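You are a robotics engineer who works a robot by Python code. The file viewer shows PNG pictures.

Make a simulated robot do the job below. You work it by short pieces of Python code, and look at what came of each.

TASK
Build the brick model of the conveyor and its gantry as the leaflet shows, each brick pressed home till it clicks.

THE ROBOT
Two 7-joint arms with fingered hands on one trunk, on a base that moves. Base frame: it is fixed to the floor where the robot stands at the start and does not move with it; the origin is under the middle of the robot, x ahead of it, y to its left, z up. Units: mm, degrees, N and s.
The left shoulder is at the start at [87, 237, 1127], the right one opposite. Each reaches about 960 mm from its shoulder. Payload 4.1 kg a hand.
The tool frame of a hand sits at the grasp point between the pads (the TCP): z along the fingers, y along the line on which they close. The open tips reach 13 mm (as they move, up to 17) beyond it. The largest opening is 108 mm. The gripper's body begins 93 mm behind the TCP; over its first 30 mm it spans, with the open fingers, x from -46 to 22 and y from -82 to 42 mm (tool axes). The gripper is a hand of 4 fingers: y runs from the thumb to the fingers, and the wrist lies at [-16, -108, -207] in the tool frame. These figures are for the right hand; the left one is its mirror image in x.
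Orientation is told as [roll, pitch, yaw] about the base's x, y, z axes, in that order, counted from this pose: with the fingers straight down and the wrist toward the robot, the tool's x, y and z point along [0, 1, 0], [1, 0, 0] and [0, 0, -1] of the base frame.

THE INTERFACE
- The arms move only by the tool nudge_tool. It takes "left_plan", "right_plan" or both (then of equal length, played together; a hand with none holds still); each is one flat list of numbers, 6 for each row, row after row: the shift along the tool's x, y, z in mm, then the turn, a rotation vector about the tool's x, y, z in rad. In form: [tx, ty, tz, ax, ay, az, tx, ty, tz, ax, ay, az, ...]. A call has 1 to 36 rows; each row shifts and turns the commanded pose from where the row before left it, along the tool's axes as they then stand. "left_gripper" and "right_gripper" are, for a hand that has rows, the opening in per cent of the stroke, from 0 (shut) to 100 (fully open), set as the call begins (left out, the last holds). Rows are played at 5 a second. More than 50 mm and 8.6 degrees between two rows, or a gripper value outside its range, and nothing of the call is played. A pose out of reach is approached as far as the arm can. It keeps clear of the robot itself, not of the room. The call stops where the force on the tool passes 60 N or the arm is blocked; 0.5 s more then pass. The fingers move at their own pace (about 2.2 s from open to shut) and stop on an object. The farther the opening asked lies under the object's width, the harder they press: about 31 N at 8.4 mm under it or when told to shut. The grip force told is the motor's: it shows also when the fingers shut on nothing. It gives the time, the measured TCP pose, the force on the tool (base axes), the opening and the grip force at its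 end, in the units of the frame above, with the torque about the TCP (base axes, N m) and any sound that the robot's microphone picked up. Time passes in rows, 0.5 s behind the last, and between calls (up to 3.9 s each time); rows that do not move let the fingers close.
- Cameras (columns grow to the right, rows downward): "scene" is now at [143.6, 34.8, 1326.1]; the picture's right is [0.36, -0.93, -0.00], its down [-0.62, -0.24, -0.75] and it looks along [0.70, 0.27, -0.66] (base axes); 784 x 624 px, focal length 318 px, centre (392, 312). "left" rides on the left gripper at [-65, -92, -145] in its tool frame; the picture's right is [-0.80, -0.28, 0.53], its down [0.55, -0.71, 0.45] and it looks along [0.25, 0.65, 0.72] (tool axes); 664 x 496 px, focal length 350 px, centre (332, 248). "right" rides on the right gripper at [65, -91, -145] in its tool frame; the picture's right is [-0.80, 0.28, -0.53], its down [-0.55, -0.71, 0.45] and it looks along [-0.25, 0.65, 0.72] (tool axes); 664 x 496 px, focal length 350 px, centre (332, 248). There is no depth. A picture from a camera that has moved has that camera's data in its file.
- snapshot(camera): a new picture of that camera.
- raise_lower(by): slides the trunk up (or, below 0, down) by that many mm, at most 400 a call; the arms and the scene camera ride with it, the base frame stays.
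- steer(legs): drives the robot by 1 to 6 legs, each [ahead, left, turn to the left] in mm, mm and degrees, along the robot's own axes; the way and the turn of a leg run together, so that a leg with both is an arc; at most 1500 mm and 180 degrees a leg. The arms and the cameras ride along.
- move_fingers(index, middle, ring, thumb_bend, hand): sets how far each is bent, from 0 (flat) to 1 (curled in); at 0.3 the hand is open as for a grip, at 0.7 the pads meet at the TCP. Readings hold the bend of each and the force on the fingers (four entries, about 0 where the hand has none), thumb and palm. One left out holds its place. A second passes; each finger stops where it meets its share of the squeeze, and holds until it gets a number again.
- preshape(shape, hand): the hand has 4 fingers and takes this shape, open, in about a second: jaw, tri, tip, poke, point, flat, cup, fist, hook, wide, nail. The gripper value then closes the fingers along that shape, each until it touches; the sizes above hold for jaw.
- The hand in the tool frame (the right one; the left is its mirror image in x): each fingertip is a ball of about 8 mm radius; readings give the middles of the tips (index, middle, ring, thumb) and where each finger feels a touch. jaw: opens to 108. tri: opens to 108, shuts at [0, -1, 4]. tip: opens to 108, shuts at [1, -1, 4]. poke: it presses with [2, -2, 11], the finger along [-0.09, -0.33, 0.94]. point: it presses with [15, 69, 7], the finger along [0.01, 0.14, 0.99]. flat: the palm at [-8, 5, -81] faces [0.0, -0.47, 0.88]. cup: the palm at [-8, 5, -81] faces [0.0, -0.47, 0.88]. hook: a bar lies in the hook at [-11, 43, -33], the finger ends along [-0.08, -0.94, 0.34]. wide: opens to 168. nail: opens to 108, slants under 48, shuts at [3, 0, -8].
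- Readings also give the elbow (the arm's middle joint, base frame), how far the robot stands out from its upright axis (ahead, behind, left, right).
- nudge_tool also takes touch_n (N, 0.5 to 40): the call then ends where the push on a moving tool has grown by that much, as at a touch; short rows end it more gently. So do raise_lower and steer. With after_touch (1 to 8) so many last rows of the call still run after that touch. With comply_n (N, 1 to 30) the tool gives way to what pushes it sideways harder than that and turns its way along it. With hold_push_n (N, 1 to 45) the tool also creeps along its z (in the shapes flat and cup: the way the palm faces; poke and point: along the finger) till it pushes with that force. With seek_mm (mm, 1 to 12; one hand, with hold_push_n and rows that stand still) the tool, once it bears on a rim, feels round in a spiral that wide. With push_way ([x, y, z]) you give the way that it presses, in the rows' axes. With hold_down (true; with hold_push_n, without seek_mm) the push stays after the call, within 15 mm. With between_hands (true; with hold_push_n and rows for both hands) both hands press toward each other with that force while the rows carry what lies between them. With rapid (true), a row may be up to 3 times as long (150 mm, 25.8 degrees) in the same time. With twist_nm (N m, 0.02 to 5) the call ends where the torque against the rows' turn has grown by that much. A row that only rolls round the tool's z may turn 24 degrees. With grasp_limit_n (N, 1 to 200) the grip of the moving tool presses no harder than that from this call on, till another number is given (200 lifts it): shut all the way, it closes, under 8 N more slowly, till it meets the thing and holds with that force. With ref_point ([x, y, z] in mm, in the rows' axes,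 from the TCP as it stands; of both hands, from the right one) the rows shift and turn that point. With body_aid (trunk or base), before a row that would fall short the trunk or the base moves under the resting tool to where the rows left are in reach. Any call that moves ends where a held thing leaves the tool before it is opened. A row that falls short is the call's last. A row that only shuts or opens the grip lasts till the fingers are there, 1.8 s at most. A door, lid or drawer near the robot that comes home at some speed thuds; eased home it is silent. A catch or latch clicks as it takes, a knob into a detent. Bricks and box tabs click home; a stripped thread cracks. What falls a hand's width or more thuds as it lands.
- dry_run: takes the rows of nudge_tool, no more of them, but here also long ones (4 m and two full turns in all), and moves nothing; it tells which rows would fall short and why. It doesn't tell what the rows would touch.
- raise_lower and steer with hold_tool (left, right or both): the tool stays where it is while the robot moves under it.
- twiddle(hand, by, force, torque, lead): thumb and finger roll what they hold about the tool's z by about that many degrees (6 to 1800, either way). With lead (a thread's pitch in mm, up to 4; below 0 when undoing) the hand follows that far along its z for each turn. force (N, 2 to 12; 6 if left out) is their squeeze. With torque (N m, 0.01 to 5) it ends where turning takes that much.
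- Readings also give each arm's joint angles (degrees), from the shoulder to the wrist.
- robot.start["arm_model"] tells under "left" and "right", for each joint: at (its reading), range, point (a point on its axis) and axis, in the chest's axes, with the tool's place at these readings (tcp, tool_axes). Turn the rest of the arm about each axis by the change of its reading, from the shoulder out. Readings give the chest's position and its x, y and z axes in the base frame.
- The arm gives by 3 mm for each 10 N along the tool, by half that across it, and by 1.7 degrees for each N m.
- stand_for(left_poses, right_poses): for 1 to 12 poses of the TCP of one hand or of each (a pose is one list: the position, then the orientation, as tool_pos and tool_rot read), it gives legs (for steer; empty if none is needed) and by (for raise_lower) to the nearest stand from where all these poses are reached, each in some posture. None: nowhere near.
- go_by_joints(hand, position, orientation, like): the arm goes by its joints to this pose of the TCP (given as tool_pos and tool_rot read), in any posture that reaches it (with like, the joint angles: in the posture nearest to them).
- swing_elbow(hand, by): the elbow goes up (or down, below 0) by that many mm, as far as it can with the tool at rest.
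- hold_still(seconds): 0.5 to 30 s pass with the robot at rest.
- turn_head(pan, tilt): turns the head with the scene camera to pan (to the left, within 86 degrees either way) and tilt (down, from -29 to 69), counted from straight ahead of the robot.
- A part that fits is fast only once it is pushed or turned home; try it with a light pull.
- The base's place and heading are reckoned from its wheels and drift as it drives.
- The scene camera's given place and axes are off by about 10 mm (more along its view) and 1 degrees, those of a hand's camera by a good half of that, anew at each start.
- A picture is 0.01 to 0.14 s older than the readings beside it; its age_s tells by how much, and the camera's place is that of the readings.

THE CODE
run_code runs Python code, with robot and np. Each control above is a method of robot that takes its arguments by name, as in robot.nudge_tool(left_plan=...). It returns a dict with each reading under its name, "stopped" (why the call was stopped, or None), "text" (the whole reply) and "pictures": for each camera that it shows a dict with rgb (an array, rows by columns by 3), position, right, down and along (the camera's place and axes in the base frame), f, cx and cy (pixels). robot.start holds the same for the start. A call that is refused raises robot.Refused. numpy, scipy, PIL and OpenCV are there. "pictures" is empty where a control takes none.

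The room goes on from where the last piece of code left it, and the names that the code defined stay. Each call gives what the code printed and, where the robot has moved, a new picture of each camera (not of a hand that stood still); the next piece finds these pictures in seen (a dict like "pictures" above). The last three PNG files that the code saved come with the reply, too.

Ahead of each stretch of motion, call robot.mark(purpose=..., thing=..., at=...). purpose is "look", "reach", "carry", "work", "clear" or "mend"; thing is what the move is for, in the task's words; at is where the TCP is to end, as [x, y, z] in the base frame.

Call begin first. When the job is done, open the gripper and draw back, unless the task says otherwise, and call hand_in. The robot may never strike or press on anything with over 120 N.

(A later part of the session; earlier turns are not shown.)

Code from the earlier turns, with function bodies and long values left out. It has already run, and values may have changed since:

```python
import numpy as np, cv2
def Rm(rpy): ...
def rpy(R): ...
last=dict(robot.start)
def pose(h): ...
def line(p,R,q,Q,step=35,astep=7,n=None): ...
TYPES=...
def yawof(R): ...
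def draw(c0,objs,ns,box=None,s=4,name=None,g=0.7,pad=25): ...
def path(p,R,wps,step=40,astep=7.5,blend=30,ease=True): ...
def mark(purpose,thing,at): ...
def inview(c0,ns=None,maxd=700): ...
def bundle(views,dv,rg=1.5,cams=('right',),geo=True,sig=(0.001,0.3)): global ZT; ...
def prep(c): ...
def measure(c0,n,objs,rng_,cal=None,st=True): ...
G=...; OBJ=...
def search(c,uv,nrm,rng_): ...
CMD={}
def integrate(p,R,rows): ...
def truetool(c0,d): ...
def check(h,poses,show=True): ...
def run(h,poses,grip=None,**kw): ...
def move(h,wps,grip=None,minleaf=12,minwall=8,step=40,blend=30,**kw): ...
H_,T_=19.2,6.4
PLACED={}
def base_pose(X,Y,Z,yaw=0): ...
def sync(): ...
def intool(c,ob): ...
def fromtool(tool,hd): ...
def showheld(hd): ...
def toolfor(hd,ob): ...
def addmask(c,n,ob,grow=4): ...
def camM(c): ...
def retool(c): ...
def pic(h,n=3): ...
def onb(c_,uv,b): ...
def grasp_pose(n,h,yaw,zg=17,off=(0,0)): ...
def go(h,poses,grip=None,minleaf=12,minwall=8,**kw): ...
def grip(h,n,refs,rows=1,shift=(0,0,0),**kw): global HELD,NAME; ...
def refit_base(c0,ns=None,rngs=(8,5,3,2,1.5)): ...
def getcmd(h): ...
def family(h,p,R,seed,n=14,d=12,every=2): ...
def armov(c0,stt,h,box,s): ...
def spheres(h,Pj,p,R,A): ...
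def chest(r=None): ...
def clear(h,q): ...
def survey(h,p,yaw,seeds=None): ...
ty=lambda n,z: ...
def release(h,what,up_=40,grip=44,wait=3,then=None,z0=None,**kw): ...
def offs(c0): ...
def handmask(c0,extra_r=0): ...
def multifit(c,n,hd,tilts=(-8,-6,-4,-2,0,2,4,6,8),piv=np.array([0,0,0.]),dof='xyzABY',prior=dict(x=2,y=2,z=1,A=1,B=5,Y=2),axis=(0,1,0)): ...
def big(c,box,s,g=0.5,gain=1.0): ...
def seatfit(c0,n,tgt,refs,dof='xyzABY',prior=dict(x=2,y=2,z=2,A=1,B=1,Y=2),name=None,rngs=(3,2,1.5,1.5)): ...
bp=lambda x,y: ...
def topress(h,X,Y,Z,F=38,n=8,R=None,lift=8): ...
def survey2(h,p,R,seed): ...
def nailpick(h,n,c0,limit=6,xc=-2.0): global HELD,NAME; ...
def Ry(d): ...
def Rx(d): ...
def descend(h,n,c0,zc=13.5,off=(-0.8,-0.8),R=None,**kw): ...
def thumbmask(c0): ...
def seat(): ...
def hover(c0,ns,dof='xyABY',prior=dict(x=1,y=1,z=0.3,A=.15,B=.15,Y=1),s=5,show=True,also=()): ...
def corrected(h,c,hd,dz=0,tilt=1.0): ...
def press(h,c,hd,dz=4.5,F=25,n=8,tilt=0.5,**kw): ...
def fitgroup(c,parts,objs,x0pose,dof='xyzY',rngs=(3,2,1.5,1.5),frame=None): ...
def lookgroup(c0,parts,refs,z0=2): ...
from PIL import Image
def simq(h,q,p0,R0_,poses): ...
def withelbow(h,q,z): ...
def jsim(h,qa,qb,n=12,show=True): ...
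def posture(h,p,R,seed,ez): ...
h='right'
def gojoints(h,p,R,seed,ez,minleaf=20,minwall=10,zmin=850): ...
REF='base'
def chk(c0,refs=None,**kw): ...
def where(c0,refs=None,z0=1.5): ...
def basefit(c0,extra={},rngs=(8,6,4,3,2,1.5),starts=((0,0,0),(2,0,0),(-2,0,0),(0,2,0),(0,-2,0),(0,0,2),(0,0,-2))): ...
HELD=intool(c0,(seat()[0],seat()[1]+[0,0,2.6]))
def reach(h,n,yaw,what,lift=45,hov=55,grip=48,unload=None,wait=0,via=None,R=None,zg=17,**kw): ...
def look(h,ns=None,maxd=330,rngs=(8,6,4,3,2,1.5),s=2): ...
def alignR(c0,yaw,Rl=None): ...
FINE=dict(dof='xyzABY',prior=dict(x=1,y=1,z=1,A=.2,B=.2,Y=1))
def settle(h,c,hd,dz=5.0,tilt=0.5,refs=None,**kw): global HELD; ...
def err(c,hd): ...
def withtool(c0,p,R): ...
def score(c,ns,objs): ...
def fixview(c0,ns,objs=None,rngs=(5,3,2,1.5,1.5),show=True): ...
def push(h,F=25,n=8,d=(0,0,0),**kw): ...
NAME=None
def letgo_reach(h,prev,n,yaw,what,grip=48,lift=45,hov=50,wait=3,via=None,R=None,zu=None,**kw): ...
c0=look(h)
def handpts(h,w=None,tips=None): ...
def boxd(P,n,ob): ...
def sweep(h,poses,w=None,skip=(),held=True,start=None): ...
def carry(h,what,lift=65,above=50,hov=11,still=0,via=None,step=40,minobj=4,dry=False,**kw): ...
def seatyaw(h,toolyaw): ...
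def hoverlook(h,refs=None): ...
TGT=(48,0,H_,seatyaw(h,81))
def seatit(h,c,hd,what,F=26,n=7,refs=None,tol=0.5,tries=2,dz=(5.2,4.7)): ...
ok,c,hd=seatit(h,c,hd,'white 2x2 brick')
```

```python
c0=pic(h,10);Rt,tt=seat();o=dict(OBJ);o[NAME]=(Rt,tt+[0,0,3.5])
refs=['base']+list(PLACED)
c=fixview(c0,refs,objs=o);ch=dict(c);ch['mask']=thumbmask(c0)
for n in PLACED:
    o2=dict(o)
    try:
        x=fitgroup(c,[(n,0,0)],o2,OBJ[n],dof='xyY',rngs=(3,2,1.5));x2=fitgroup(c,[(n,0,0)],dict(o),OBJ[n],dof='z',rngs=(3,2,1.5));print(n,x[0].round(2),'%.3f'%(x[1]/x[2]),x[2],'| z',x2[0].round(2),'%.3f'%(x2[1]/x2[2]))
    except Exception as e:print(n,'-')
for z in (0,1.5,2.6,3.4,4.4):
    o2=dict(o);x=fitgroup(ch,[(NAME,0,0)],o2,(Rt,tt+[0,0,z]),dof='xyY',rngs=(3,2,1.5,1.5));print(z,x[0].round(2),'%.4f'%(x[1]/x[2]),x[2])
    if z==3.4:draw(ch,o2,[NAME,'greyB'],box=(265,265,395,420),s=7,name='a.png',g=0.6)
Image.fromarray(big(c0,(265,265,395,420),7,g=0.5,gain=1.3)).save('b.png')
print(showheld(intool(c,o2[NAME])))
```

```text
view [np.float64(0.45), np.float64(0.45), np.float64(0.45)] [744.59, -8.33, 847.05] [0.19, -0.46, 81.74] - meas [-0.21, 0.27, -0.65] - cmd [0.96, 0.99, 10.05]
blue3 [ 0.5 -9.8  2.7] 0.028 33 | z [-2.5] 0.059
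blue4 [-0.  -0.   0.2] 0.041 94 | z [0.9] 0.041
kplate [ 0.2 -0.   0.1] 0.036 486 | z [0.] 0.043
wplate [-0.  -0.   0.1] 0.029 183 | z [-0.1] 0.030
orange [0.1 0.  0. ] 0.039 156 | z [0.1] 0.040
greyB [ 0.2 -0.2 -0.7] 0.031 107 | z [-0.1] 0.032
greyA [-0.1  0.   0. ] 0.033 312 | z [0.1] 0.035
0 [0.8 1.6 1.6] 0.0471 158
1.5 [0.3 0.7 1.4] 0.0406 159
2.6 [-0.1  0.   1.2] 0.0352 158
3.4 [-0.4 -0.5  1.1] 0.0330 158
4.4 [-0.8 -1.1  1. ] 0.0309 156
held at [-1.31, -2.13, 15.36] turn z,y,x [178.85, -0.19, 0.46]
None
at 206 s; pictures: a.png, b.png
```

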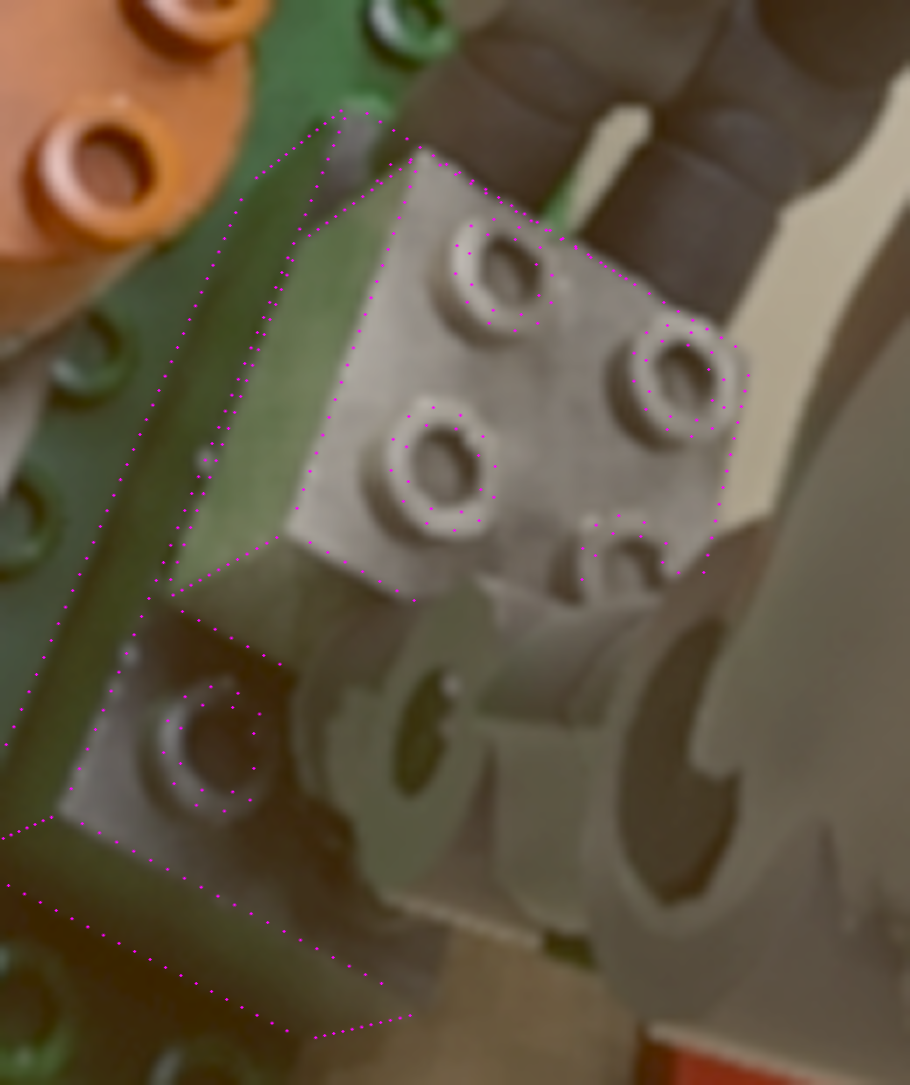

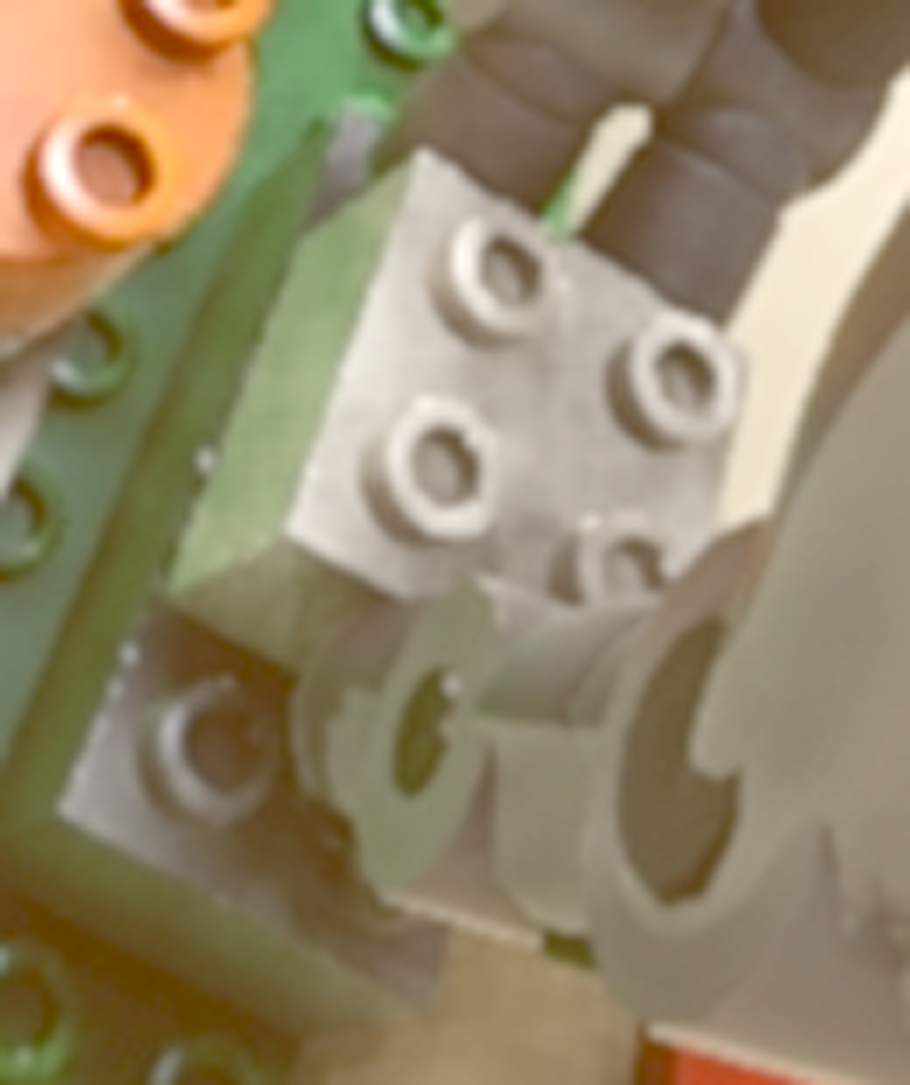

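```python
print(last['right_fingertips'])
r=push(h,38,5);print(r['right_fingertips'])
c0=pic(h,6);ch=where(c0)
```

```text
[[10.6, 18.4, 3.3], [-7.9, 18.9, 2.8], [-26.7, -4.0, -71.1], [-0.5, -23.0, 3.2]]
t 207.8 stop: None | right pos [744.8, -6.7, 841.0] rot [0.2, -0.2, 81.8] F [-3.3, -1.2, 34.8] T [-0.13, 0.01, -0.04] w 23.5 gf 31.2
   extra: {'left_mean force': [-0.26, -0.04, 0.03], 'right_mean force': [-3.95, -2.26, 30.87], 'right_touch': [[8.8, 14.5, 6.4], [-8.1, 13.6, 3.6], None, [-2.1, -20.1, 4.8]], 'heard': 'click'}
HEARD click cmd moved [-0.1  0.  -9.8]
[[9.5, 17.1, 3.1], [-7.0, 18.3, 3.1], [-26.7, -4.0, -71.1], [-0.5, -23.0, 3.2]]
view [np.float64(0.46), np.float64(0.46), np.float64(0.46)] [745.49, -6.99, 841.68] [0.04, -0.46, 81.69] - meas [0.69, -0.29, 0.68] - cmd [1.93, 2.32, 14.43]
   z [-0.33] cost 0.034
   xyzY [0.05, -0.01, -0.34, 0.44] cost 0.028
   zAB [-0.27, 0.31, 0.0] cost 0.031
at 208 s; pictures: scene, right, a.png
```

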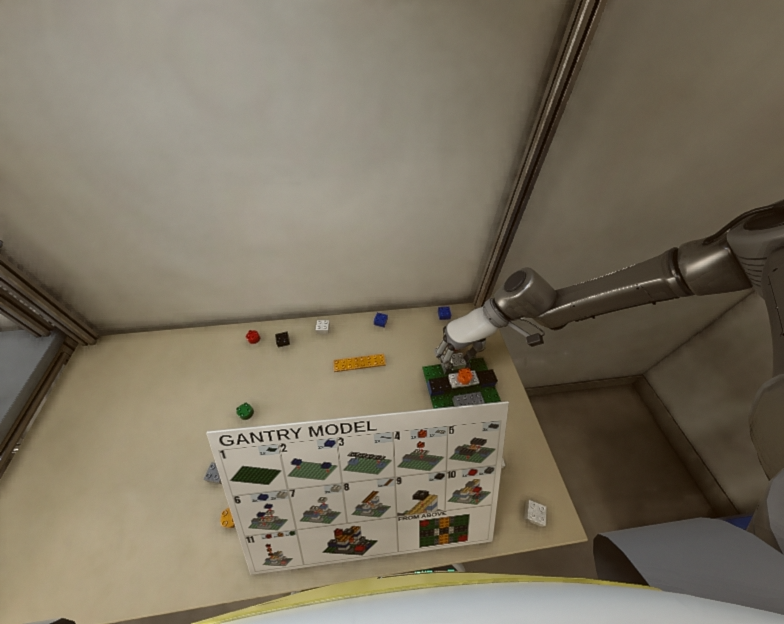

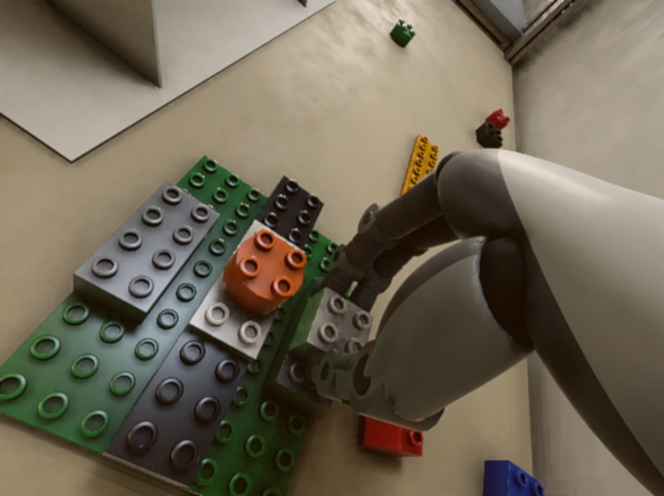

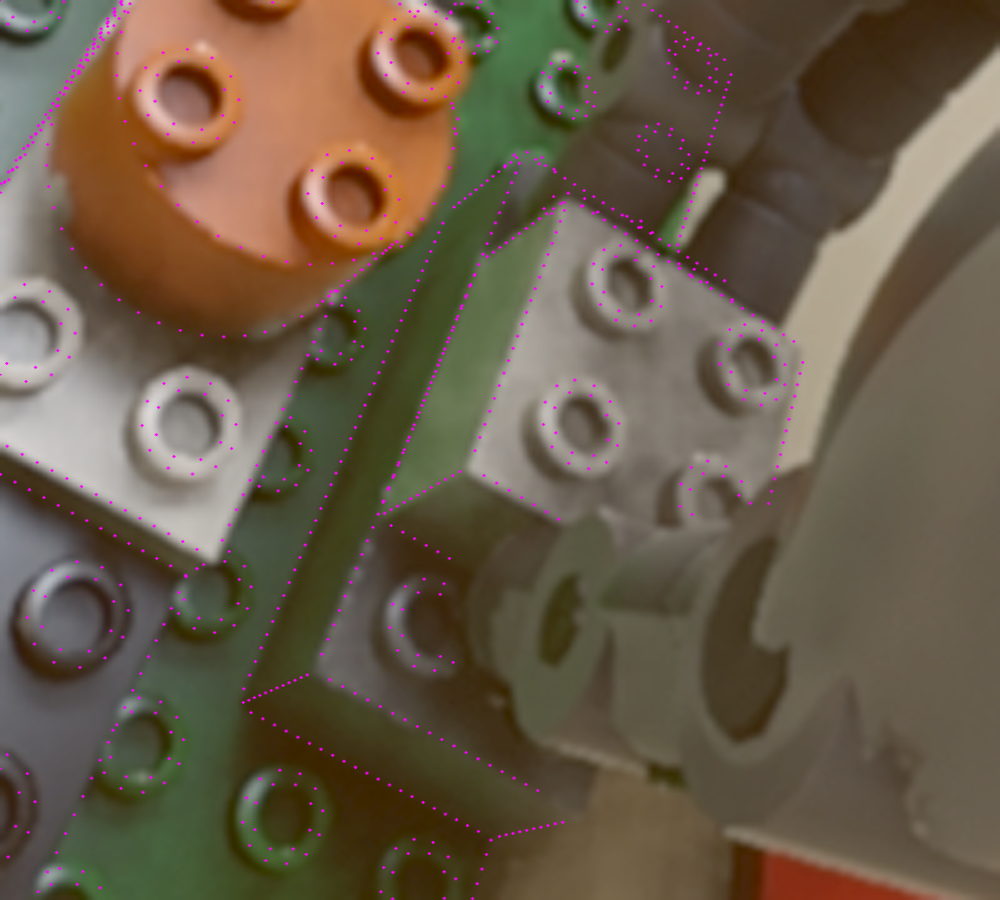

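```python
def placed():
    global NAME
    PLACED[NAME]=TGT;sync();NAME=None
def reach(h,n,yaw,what,lift=45,hov=50,grip=48,unload=None,wait=3,via=None,R=None,zg=18,dry=False,minobj=3,**kw):
    p0,R0_=CMD[h];pm=pose(h)[0];q=np.r_[p0[:2],max(p0[2],pm[2]+2.5) if unload is None else unload]
    p,Rg=grasp_pose(n,h,yaw,zg=zg);Rg=Rg if R is None else R
    poses=path(q,R0_,[(q+[0,0,lift],R0_)]+(via or [])+[(p+[0,0,hov],Rg)],blend=25)
    d=sweep(h,poses,w=grip*1.07,start=(q,R0_));poses=[(q,R0_)]*wait+poses
    if dry:return check(h,poses)
    if min(d[2:])<minobj:raise Exception('not moved: piece clearance')
    mark('reach',what,p);return go(h,poses,grip=grip,**kw)
placed()
r=reach(h,'whiteB',79.3,'white 2x2 brick',lift=52,hov=52,grip=46,minleaf=15)
c0=look(h)
```

```text
sweep: 5 greyB | 14 whiteC | 19 orange | 17 orange | 27 orange | 39 greyA | 39 whiteB | 37 whiteB
rows 11 ik True leaf 17 (row 10, part 18) wall 146 end elbow [ 423. -308. 1325.] q [  63.   82. -129.  126.  -39.    3.   69.] | short: None
t 210.5 stop: None | right pos [523.5, 3.6, 871.4] rot [-0.1, 0.2, 79.3] F [0.0, 0.0, 0.5] T [-0.02, 0.0, 0.0] w 49.4 gf 0.0
   real clear [ 18.  18. 374.] elbow [424.0, -311.1, 1325.2] q [62.4, 82.3, -129.4, 126.3, -39.7, 2.6, 69.0]
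whiteA moved {'x': 0.67, 'y': 0.64, 'Y': -0.1} at [419.28, -20.69, 801.77] yaw -38.5 inl 0.61 n 176
whiteB moved {'x': 1.11, 'y': 0.83, 'Y': -0.07} at [526.57, 5.96, 801.77] yaw -10.8 inl 0.60 n 180
at 211 s; pictures: scene, right, b.png
```

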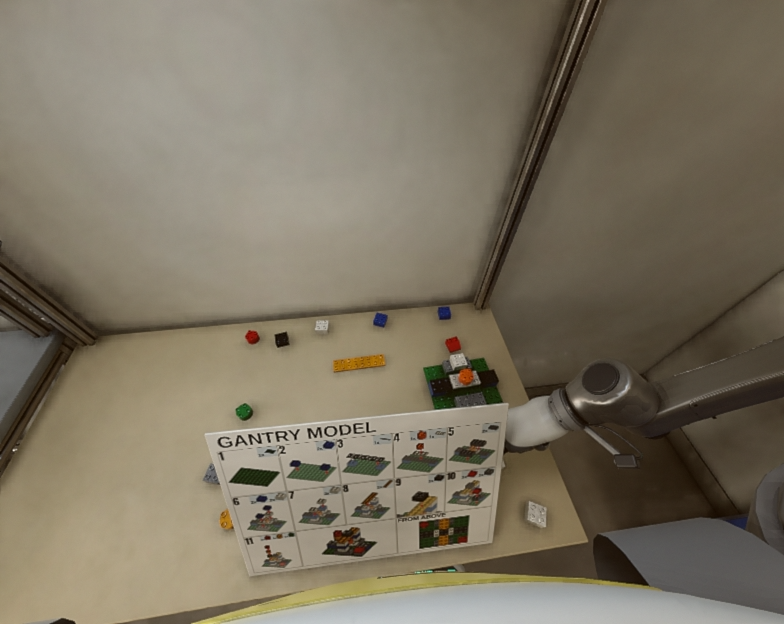

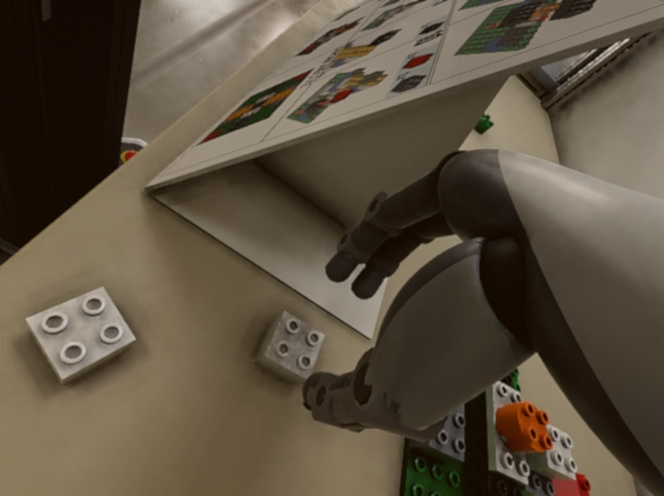

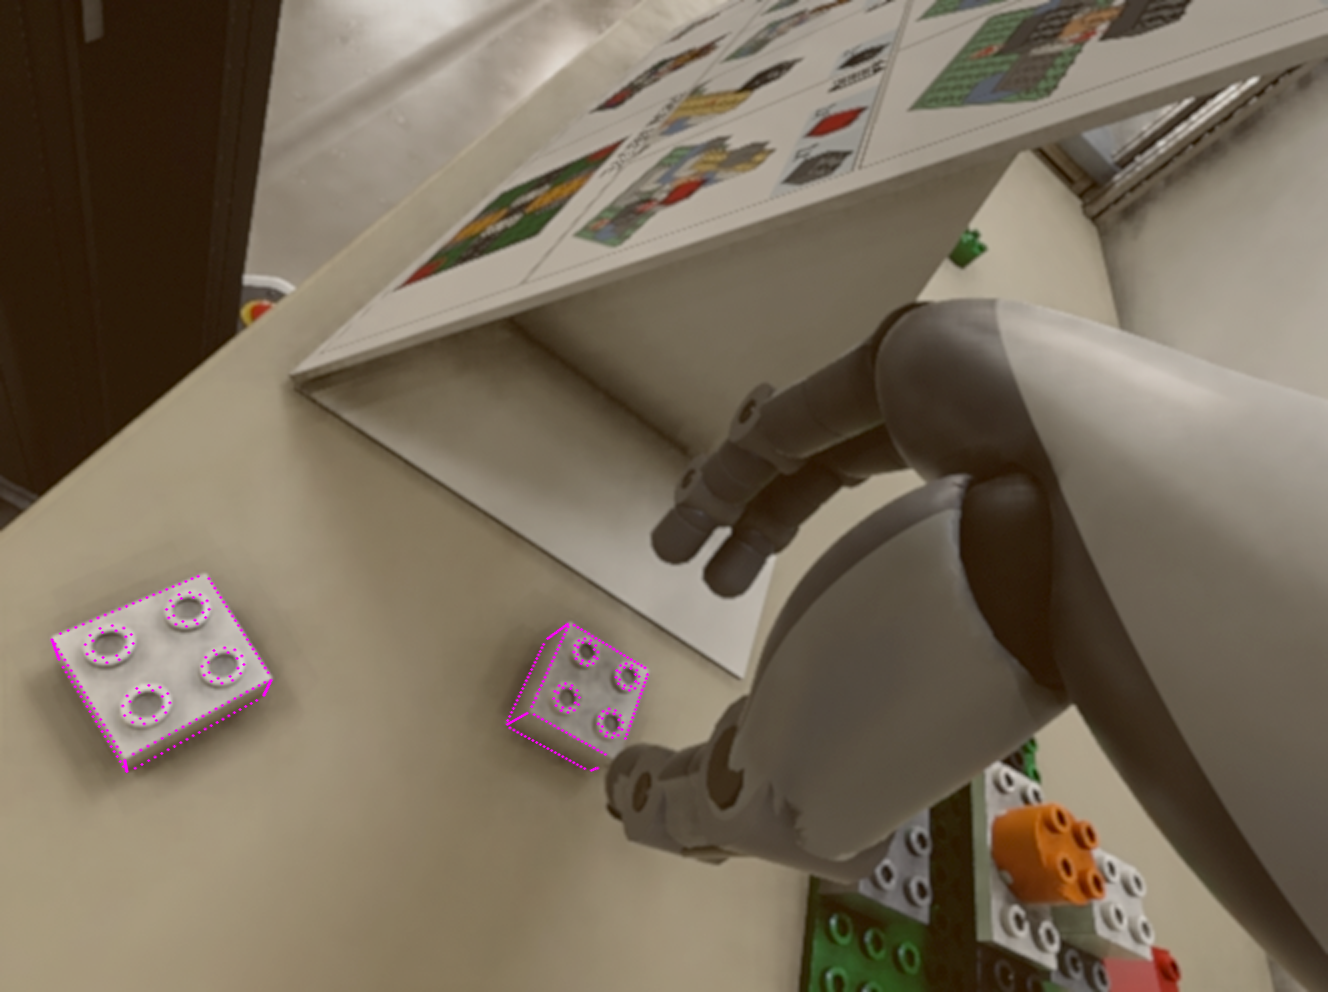

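```python
r=descend(h,'whiteB',c0,zc=15,off=(-0.8,-0.8),R=alignR(c0,79.2))
c=grip(h,'whiteB',None,rows=2)
print(last['right_finger forces'])
TGT=(-48,0,H_,seatyaw(h,81));print(TGT)
r=carry(h,'white 2x2 brick',lift=45,above=30,hov=11)
c,hd=hoverlook(h)
```

```text
rows 5 ik True leaf 19 (row 0, part 18) wall 370 end elbow [ 432. -307. 1273.] q [  52.   76. -122.  120.  -38.    2.   67.] | short: None
t 211.9 stop: None | right pos [524.2, 9.0, 820.2] rot [0.1, 0.0, 79.3] F [0.1, 0.0, 0.6] T [0.0, 0.01, -0.02] w 49.4 gf 0.0
   real clear [ 36.  18. 372.] elbow [428.0, -305.6, 1274.4] q [51.7, 76.9, -121.5, 119.8, -38.0, 1.6, 65.8]
t 213.6 stop: None | right pos [524.2, 8.8, 820.6] rot [0.0, 0.0, 79.3] F [-0.6, -0.9, 0.7] T [0.01, 0.0, -0.01] w 26.1 gf 31.2
   extra: {'left_mean force': [0.14, 0.14, -0.22], 'right_mean force': [0.06, 0.06, 0.23], 'right_touch': [[9.4, 15.1, 4.9], [-9.0, 15.7, 3.6], None, [-1.4, -15.8, 2.3]]}
whiteB moved {'x': -0.48, 'y': 2.07, 'Y': 1.83} at [526.09, 8.04, 801.77] yaw -8.9 inl 0.63 n 103
held at [-0.93, 0.93, 18.55] turn z,y,x [178.23, 0.08, -0.17]
[15.2, 12.6, 0.0, 0.0, 27.8, 0.0]
(-48, 0, 19.2, 0)
target [650.3   3.3 845.8] [-0.1  0.2 80.1]
   sweep: 69 whiteA | 72 whiteA | 47 greyA | 23 greyA | 18 orange | 7 greyA
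rows 6 ik True leaf 26 (row 1, part 18) wall 247 end elbow [ 503. -285. 1308.] q [  68.   70. -123.  110.  -29.   13.   71.] | short: None
t 215.3 stop: None | right pos [651.2, 1.6, 854.9] rot [0.1, 0.2, 79.8] F [0.2, -0.8, 0.1] T [0.04, -0.01, -0.01] w 24.0 gf 31.1
   extra: {'right_touch': [[9.3, 14.5, 4.1], [-9.0, 16.0, 3.7], None, [-1.3, -15.7, 3.2]]}
   real clear [100.  21. 247.] elbow [500.0, -285.7, 1306.2] q [67.7, 70.9, -122.7, 110.4, -28.3, 12.9, 70.5]
basefit inl 0.69 [-1.91, -3.97, 0.88]
base moved [-0.81, 0.01, 0.0] turn -0.04 now [696.2  -6.7 801.8] -7.27
view [np.float64(0.35), np.float64(0.52), np.float64(0.53), np.float64(0.52), np.float64(0.52)] [651.8, 1.56, 854.85] [0.2, 0.02, 79.84] - meas [0.6, -0.04, -0.05] - cmd [1.47, -1.75, -1.97]
whiteB moved {'x': 0.43, 'y': -0.59, 'z': -0.25, 'A': 0.73, 'B': -1.05, 'Y': -0.32} at [652.44, 1.67, 836.55] yaw -8.1 inl 0.68 n 154
held at [-0.68, 0.22, 18.3] turn z,y,x [177.92, -0.97, 0.56]
piece - seat (model axes): [3.51, 2.78, 9.27] turn [-0.61, -0.74, -0.81]
   z free: [3.33, 2.53, 9.75]
at 215 s; pictures: scene, right, b.png, a.png
```

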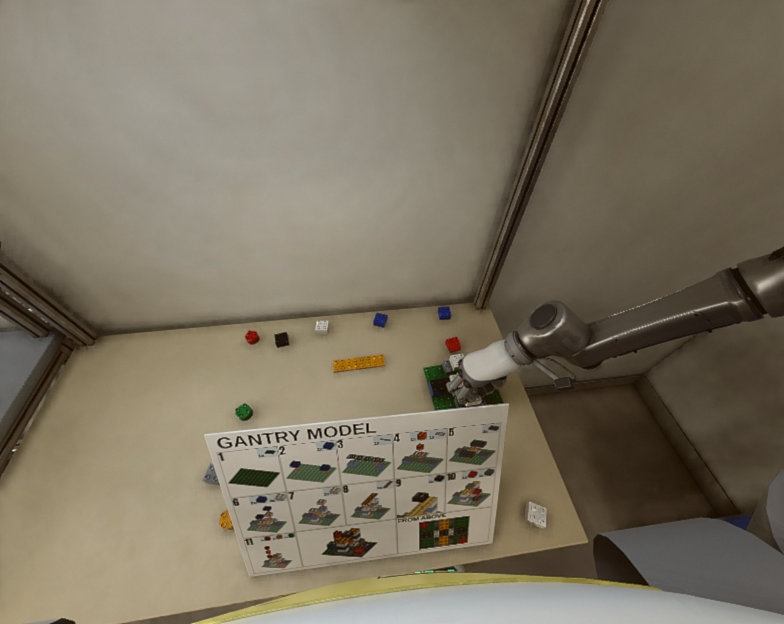

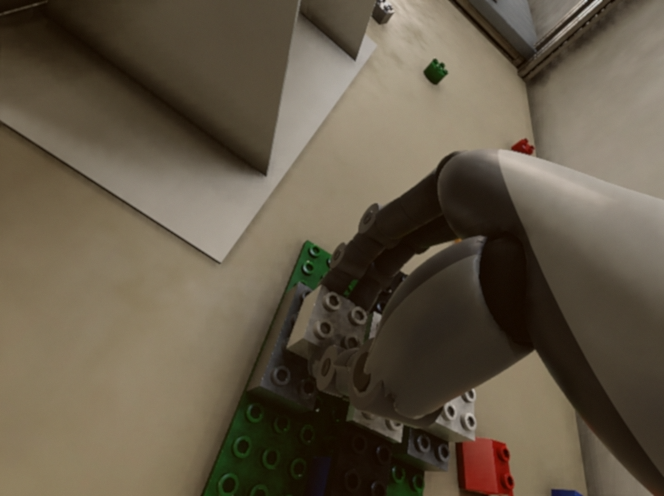

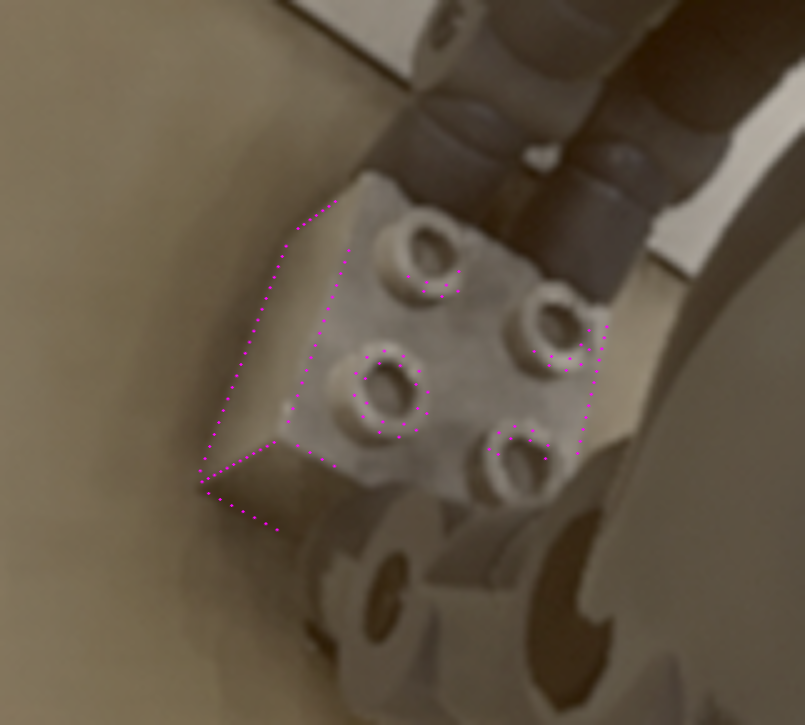

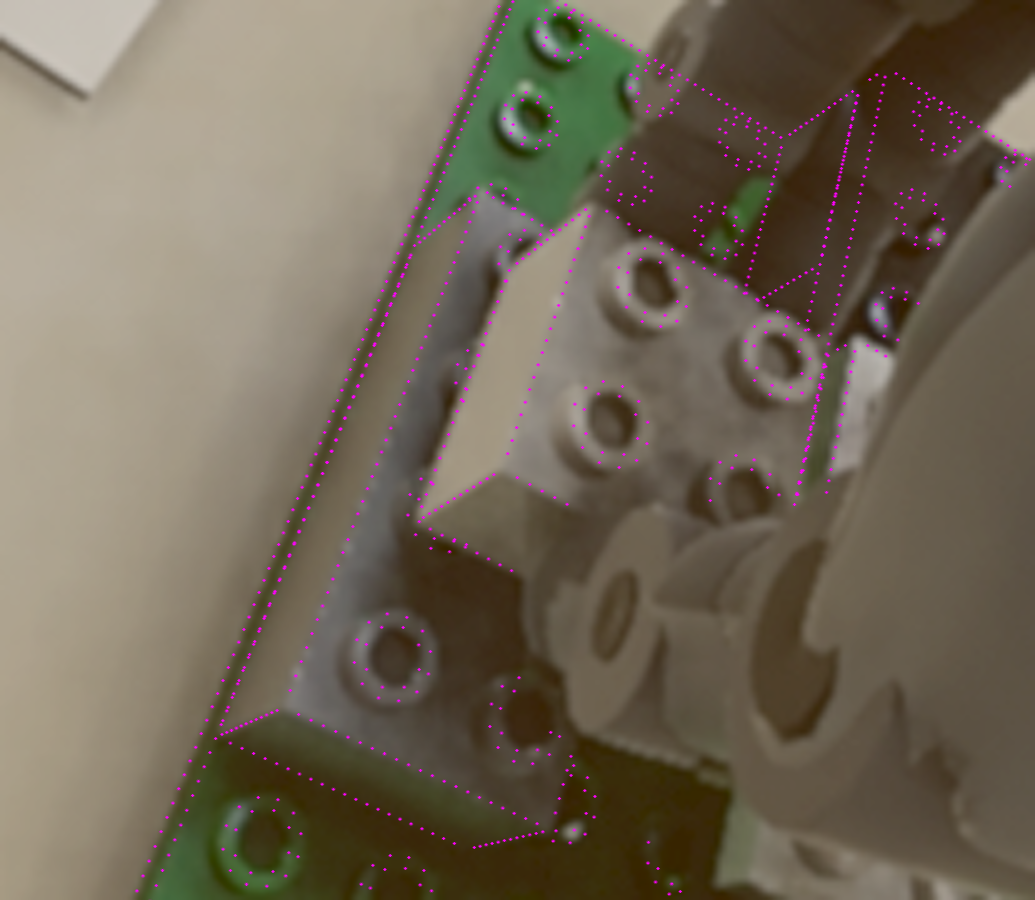

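```python
ok,c,hd=seatit(h,c,hd,'white 2x2 brick',F=36,n=7)
```

```text
t 216.2 stop: None | right pos [649.4, -0.3, 851.5] rot [0.4, 0.2, 81.1] F [-0.6, -1.1, 0.3] T [-0.02, 0.0, -0.02] w 23.9 gf 30.7
   extra: {'right_touch': [[9.9, 14.4, 4.7], [-7.6, 16.3, 2.9], None, [-1.1, -16.0, 3.0]]}
view [np.float64(0.53), np.float64(0.34), np.float64(0.53), np.float64(0.53), np.float64(0.53)] [648.16, -0.72, 851.65] [0.59, 0.02, 81.09] - meas [-1.24, -0.42, 0.15] - cmd [1.55, -1.6, -1.1]
whiteB moved {'x': 0.35, 'y': -0.09, 'z': -0.01, 'A': -0.0, 'B': 0.03, 'Y': -1.16} at [648.31, -0.61, 833.36] yaw -5.7 inl 0.71 n 154
held at [-0.32, 0.14, 18.29] turn z,y,x [176.75, -0.95, 0.54]
piece - seat (model axes): [-0.3, -0.0, 6.09] turn [-0.57, -0.34, 1.61]
   z free: [-0.36, -0.09, 6.25]
t 216.9 stop: None | right pos [649.2, -0.5, 850.1] rot [0.6, -0.4, 79.6] F [-0.7, 0.4, 0.5] T [0.01, 0.02, 0.0] w 23.9 gf 31.2
   extra: {'right_touch': [[10.3, 14.6, 3.7], [-8.5, 15.3, 3.3], None, [-1.2, -16.0, 2.7]]}
view [np.float64(0.51), np.float64(0.33), np.float64(0.52), np.float64(0.52), np.float64(0.52)] [646.88, -0.59, 850.45] [0.58, -0.44, 79.55] - meas [-2.32, -0.09, 0.35] - cmd [-0.06, -1.34, -0.91]
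whiteB moved {'x': 0.0, 'y': 0.0, 'z': 0.01, 'A': 0.0, 'B': 0.02, 'Y': -0.02} at [647.06, -0.33, 832.16] yaw -7.2 inl 0.69 n 155
held at [-0.32, 0.14, 18.3] turn z,y,x [176.73, -0.93, 0.54]
piece - seat (model axes): [-1.57, 0.12, 4.88] turn [-0.12, -0.35, 0.09]
   z free: [-1.57, 0.13, 4.86]
NOT PRESSED
at 217 s; pictures: scene, right, a.png
```

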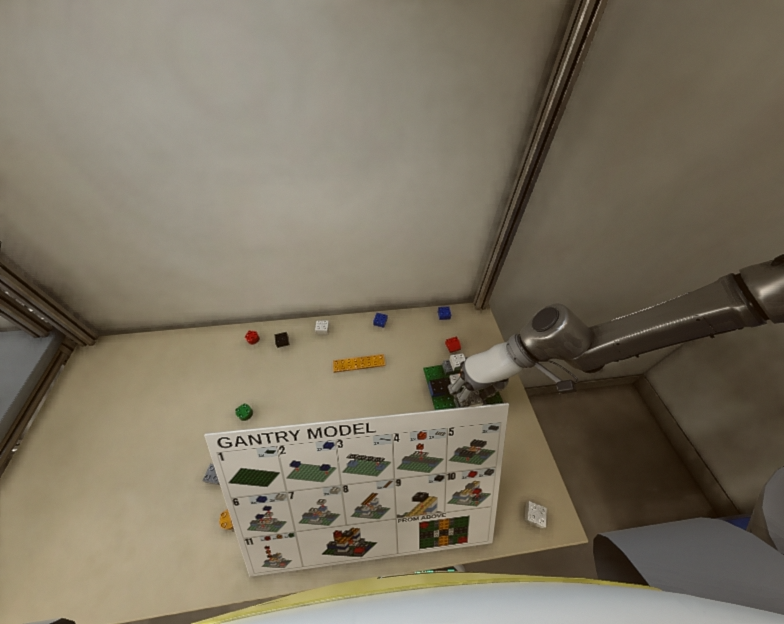

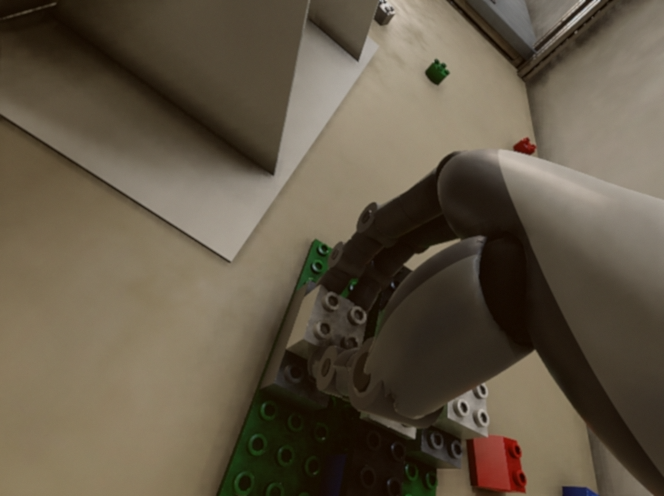

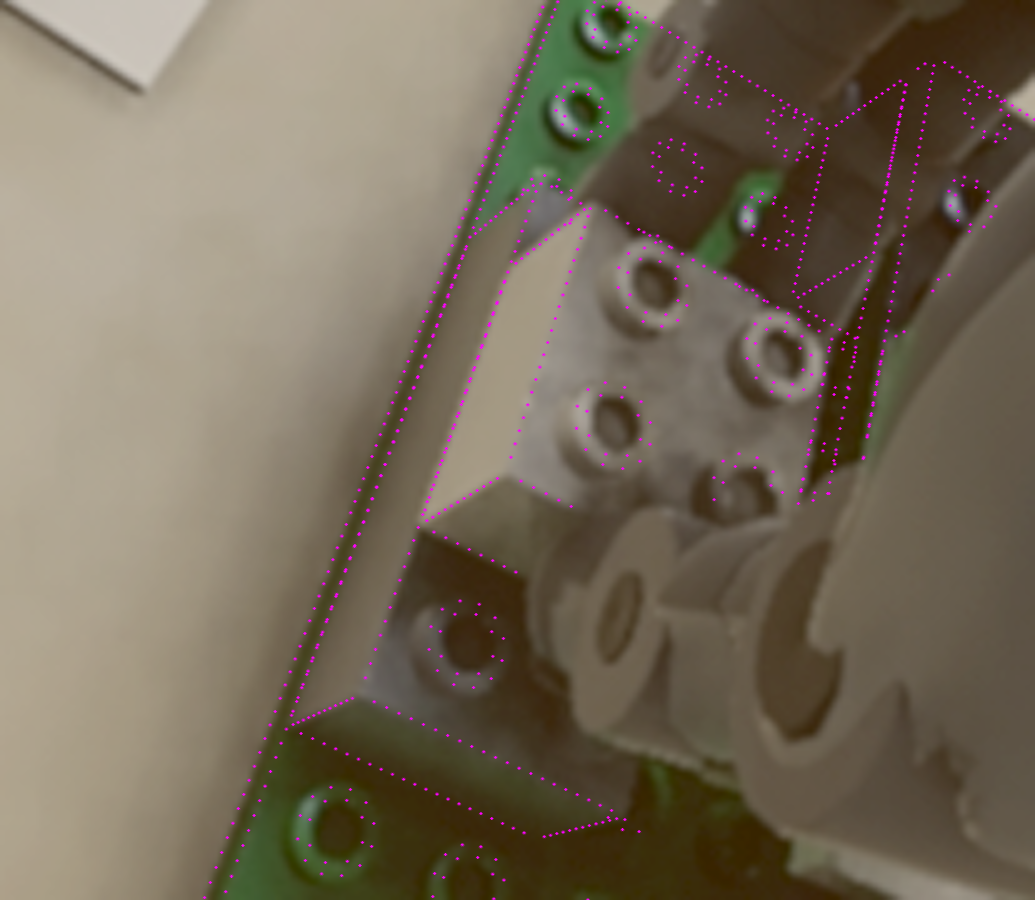

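```python
def seatit(h,c,hd,what,F=36,n=7,refs=None,tol=0.5,tries=2,dz=(5.4,4.8),tilt=0.5):
    mark('work',what,toolfor(hd,seat())[0])
    for k in range(tries):
        c,hd=settle(h,c,hd,dz[min(k,1)],refs=refs,tilt=tilt if k==0 else 0);e,a=err(c,hd);rad=0.14*(max(TYPES[NAME][:2])-1)
        if np.abs(e[:2]).max()+max(0,abs(a)*rad-0.2)<tol and 2.5<e[2]<7.5:
            r=push(h,F,n,d=-(OBJ[REF][0]@np.r_[e[:2],0]));c0=pic(h,6);where(c0,refs);return r.get('heard'),c,hd
        if np.abs(e[:2]).max()>2.5 or not 3<e[2]<8:break
    print('NOT PRESSED');return None,c,hd
ok,c,hd=seatit(h,c,hd,'white 2x2 brick',tries=1,dz=(4.8,4.8),tilt=0)
```

```text
t 217.6 stop: None | right pos [649.2, 0.6, 850.6] rot [0.7, -0.3, 79.0] F [-0.3, 0.2, -1.1] T [0.0, 0.04, 0.03] w 23.4 gf 30.8
   extra: {'right_touch': [[10.1, 15.0, 3.7], [-8.3, 16.0, 3.2], None, [-0.7, -16.1, 2.8]]}
view [np.float64(0.52), np.float64(0.52), np.float64(0.52), np.float64(0.52), np.float64(0.52)] [648.52, -0.13, 850.99] [0.6, -0.47, 79.06] - meas [-0.68, -0.73, 0.39] - cmd [0.03, -0.56, -0.29]
whiteB moved {'x': 0.02, 'y': -0.03, 'z': -0.02, 'A': 0.0, 'B': 0.03, 'Y': 0.06} at [648.67, 0.11, 832.71] yaw -7.7 inl 0.68 n 156
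held at [-0.29, 0.11, 18.28] turn z,y,x [176.79, -0.91, 0.54]
piece - seat (model axes): [-0.04, 0.76, 5.44] turn [-0.09, -0.3, -0.45]
   z free: [-0.07, 0.72, 5.51]
NOT PRESSED
at 218 s; pictures: scene, a.png
```

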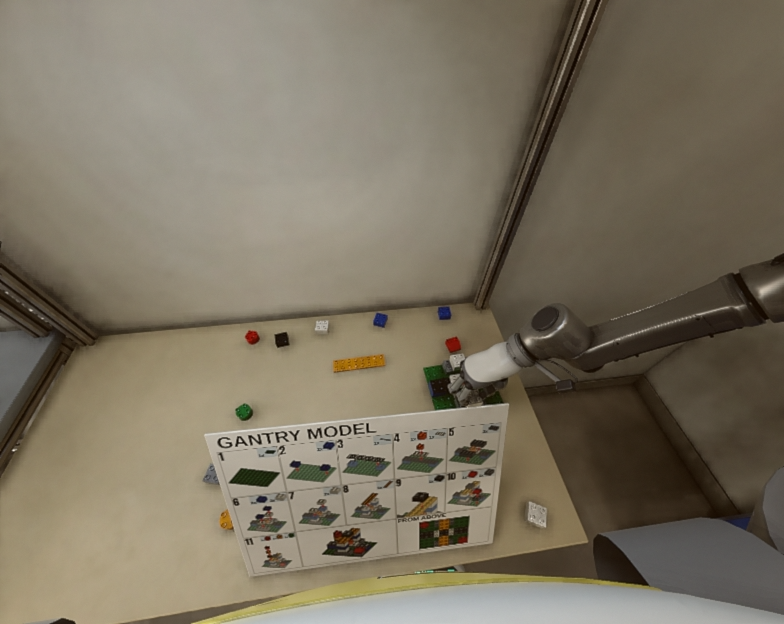

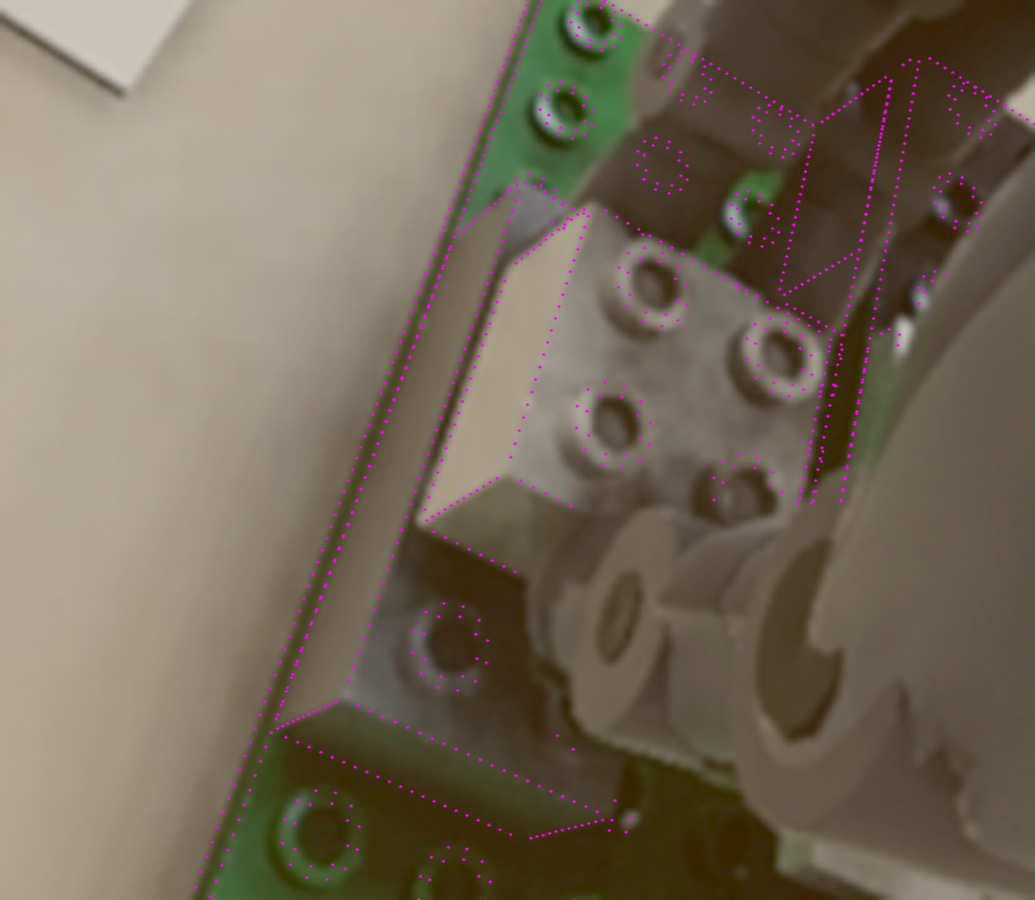

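```python
r=push(h,36,7,d=(0,-0.5,0));c0=pic(h,6);ch=where(c0)
```

```text
t 219.5 stop: None | right pos [649.2, 1.7, 841.6] rot [0.7, -0.5, 79.1] F [-4.4, -2.6, 35.9] T [0.08, 0.1, 0.03] w 24.6 gf 30.9
   extra: {'left_mean force': [0.04, 0.17, -0.14], 'right_mean force': [-2.42, -2.13, 27.13], 'right_touch': [[9.7, 15.0, 5.5], [-8.4, 14.6, 1.4], None, [-1.4, -17.5, 3.5]], 'heard': 'click'}
HEARD click cmd moved [  0.8  -1.1 -22.3]
view [np.float64(0.52), np.float64(0.52), np.float64(0.52)] [649.22, 0.47, 841.97] [0.52, -0.64, 79.16] - meas [0.02, -1.23, 0.37] - cmd [-0.09, 1.16, 13.03]
   z [0.01] cost 0.029
   xyzY [0.37, 0.38, -0.73, -0.13] cost 0.032
   zAB [-0.24, -0.27, 0.53] cost 0.027
at 219 s; pictures: scene, right, a.png
```

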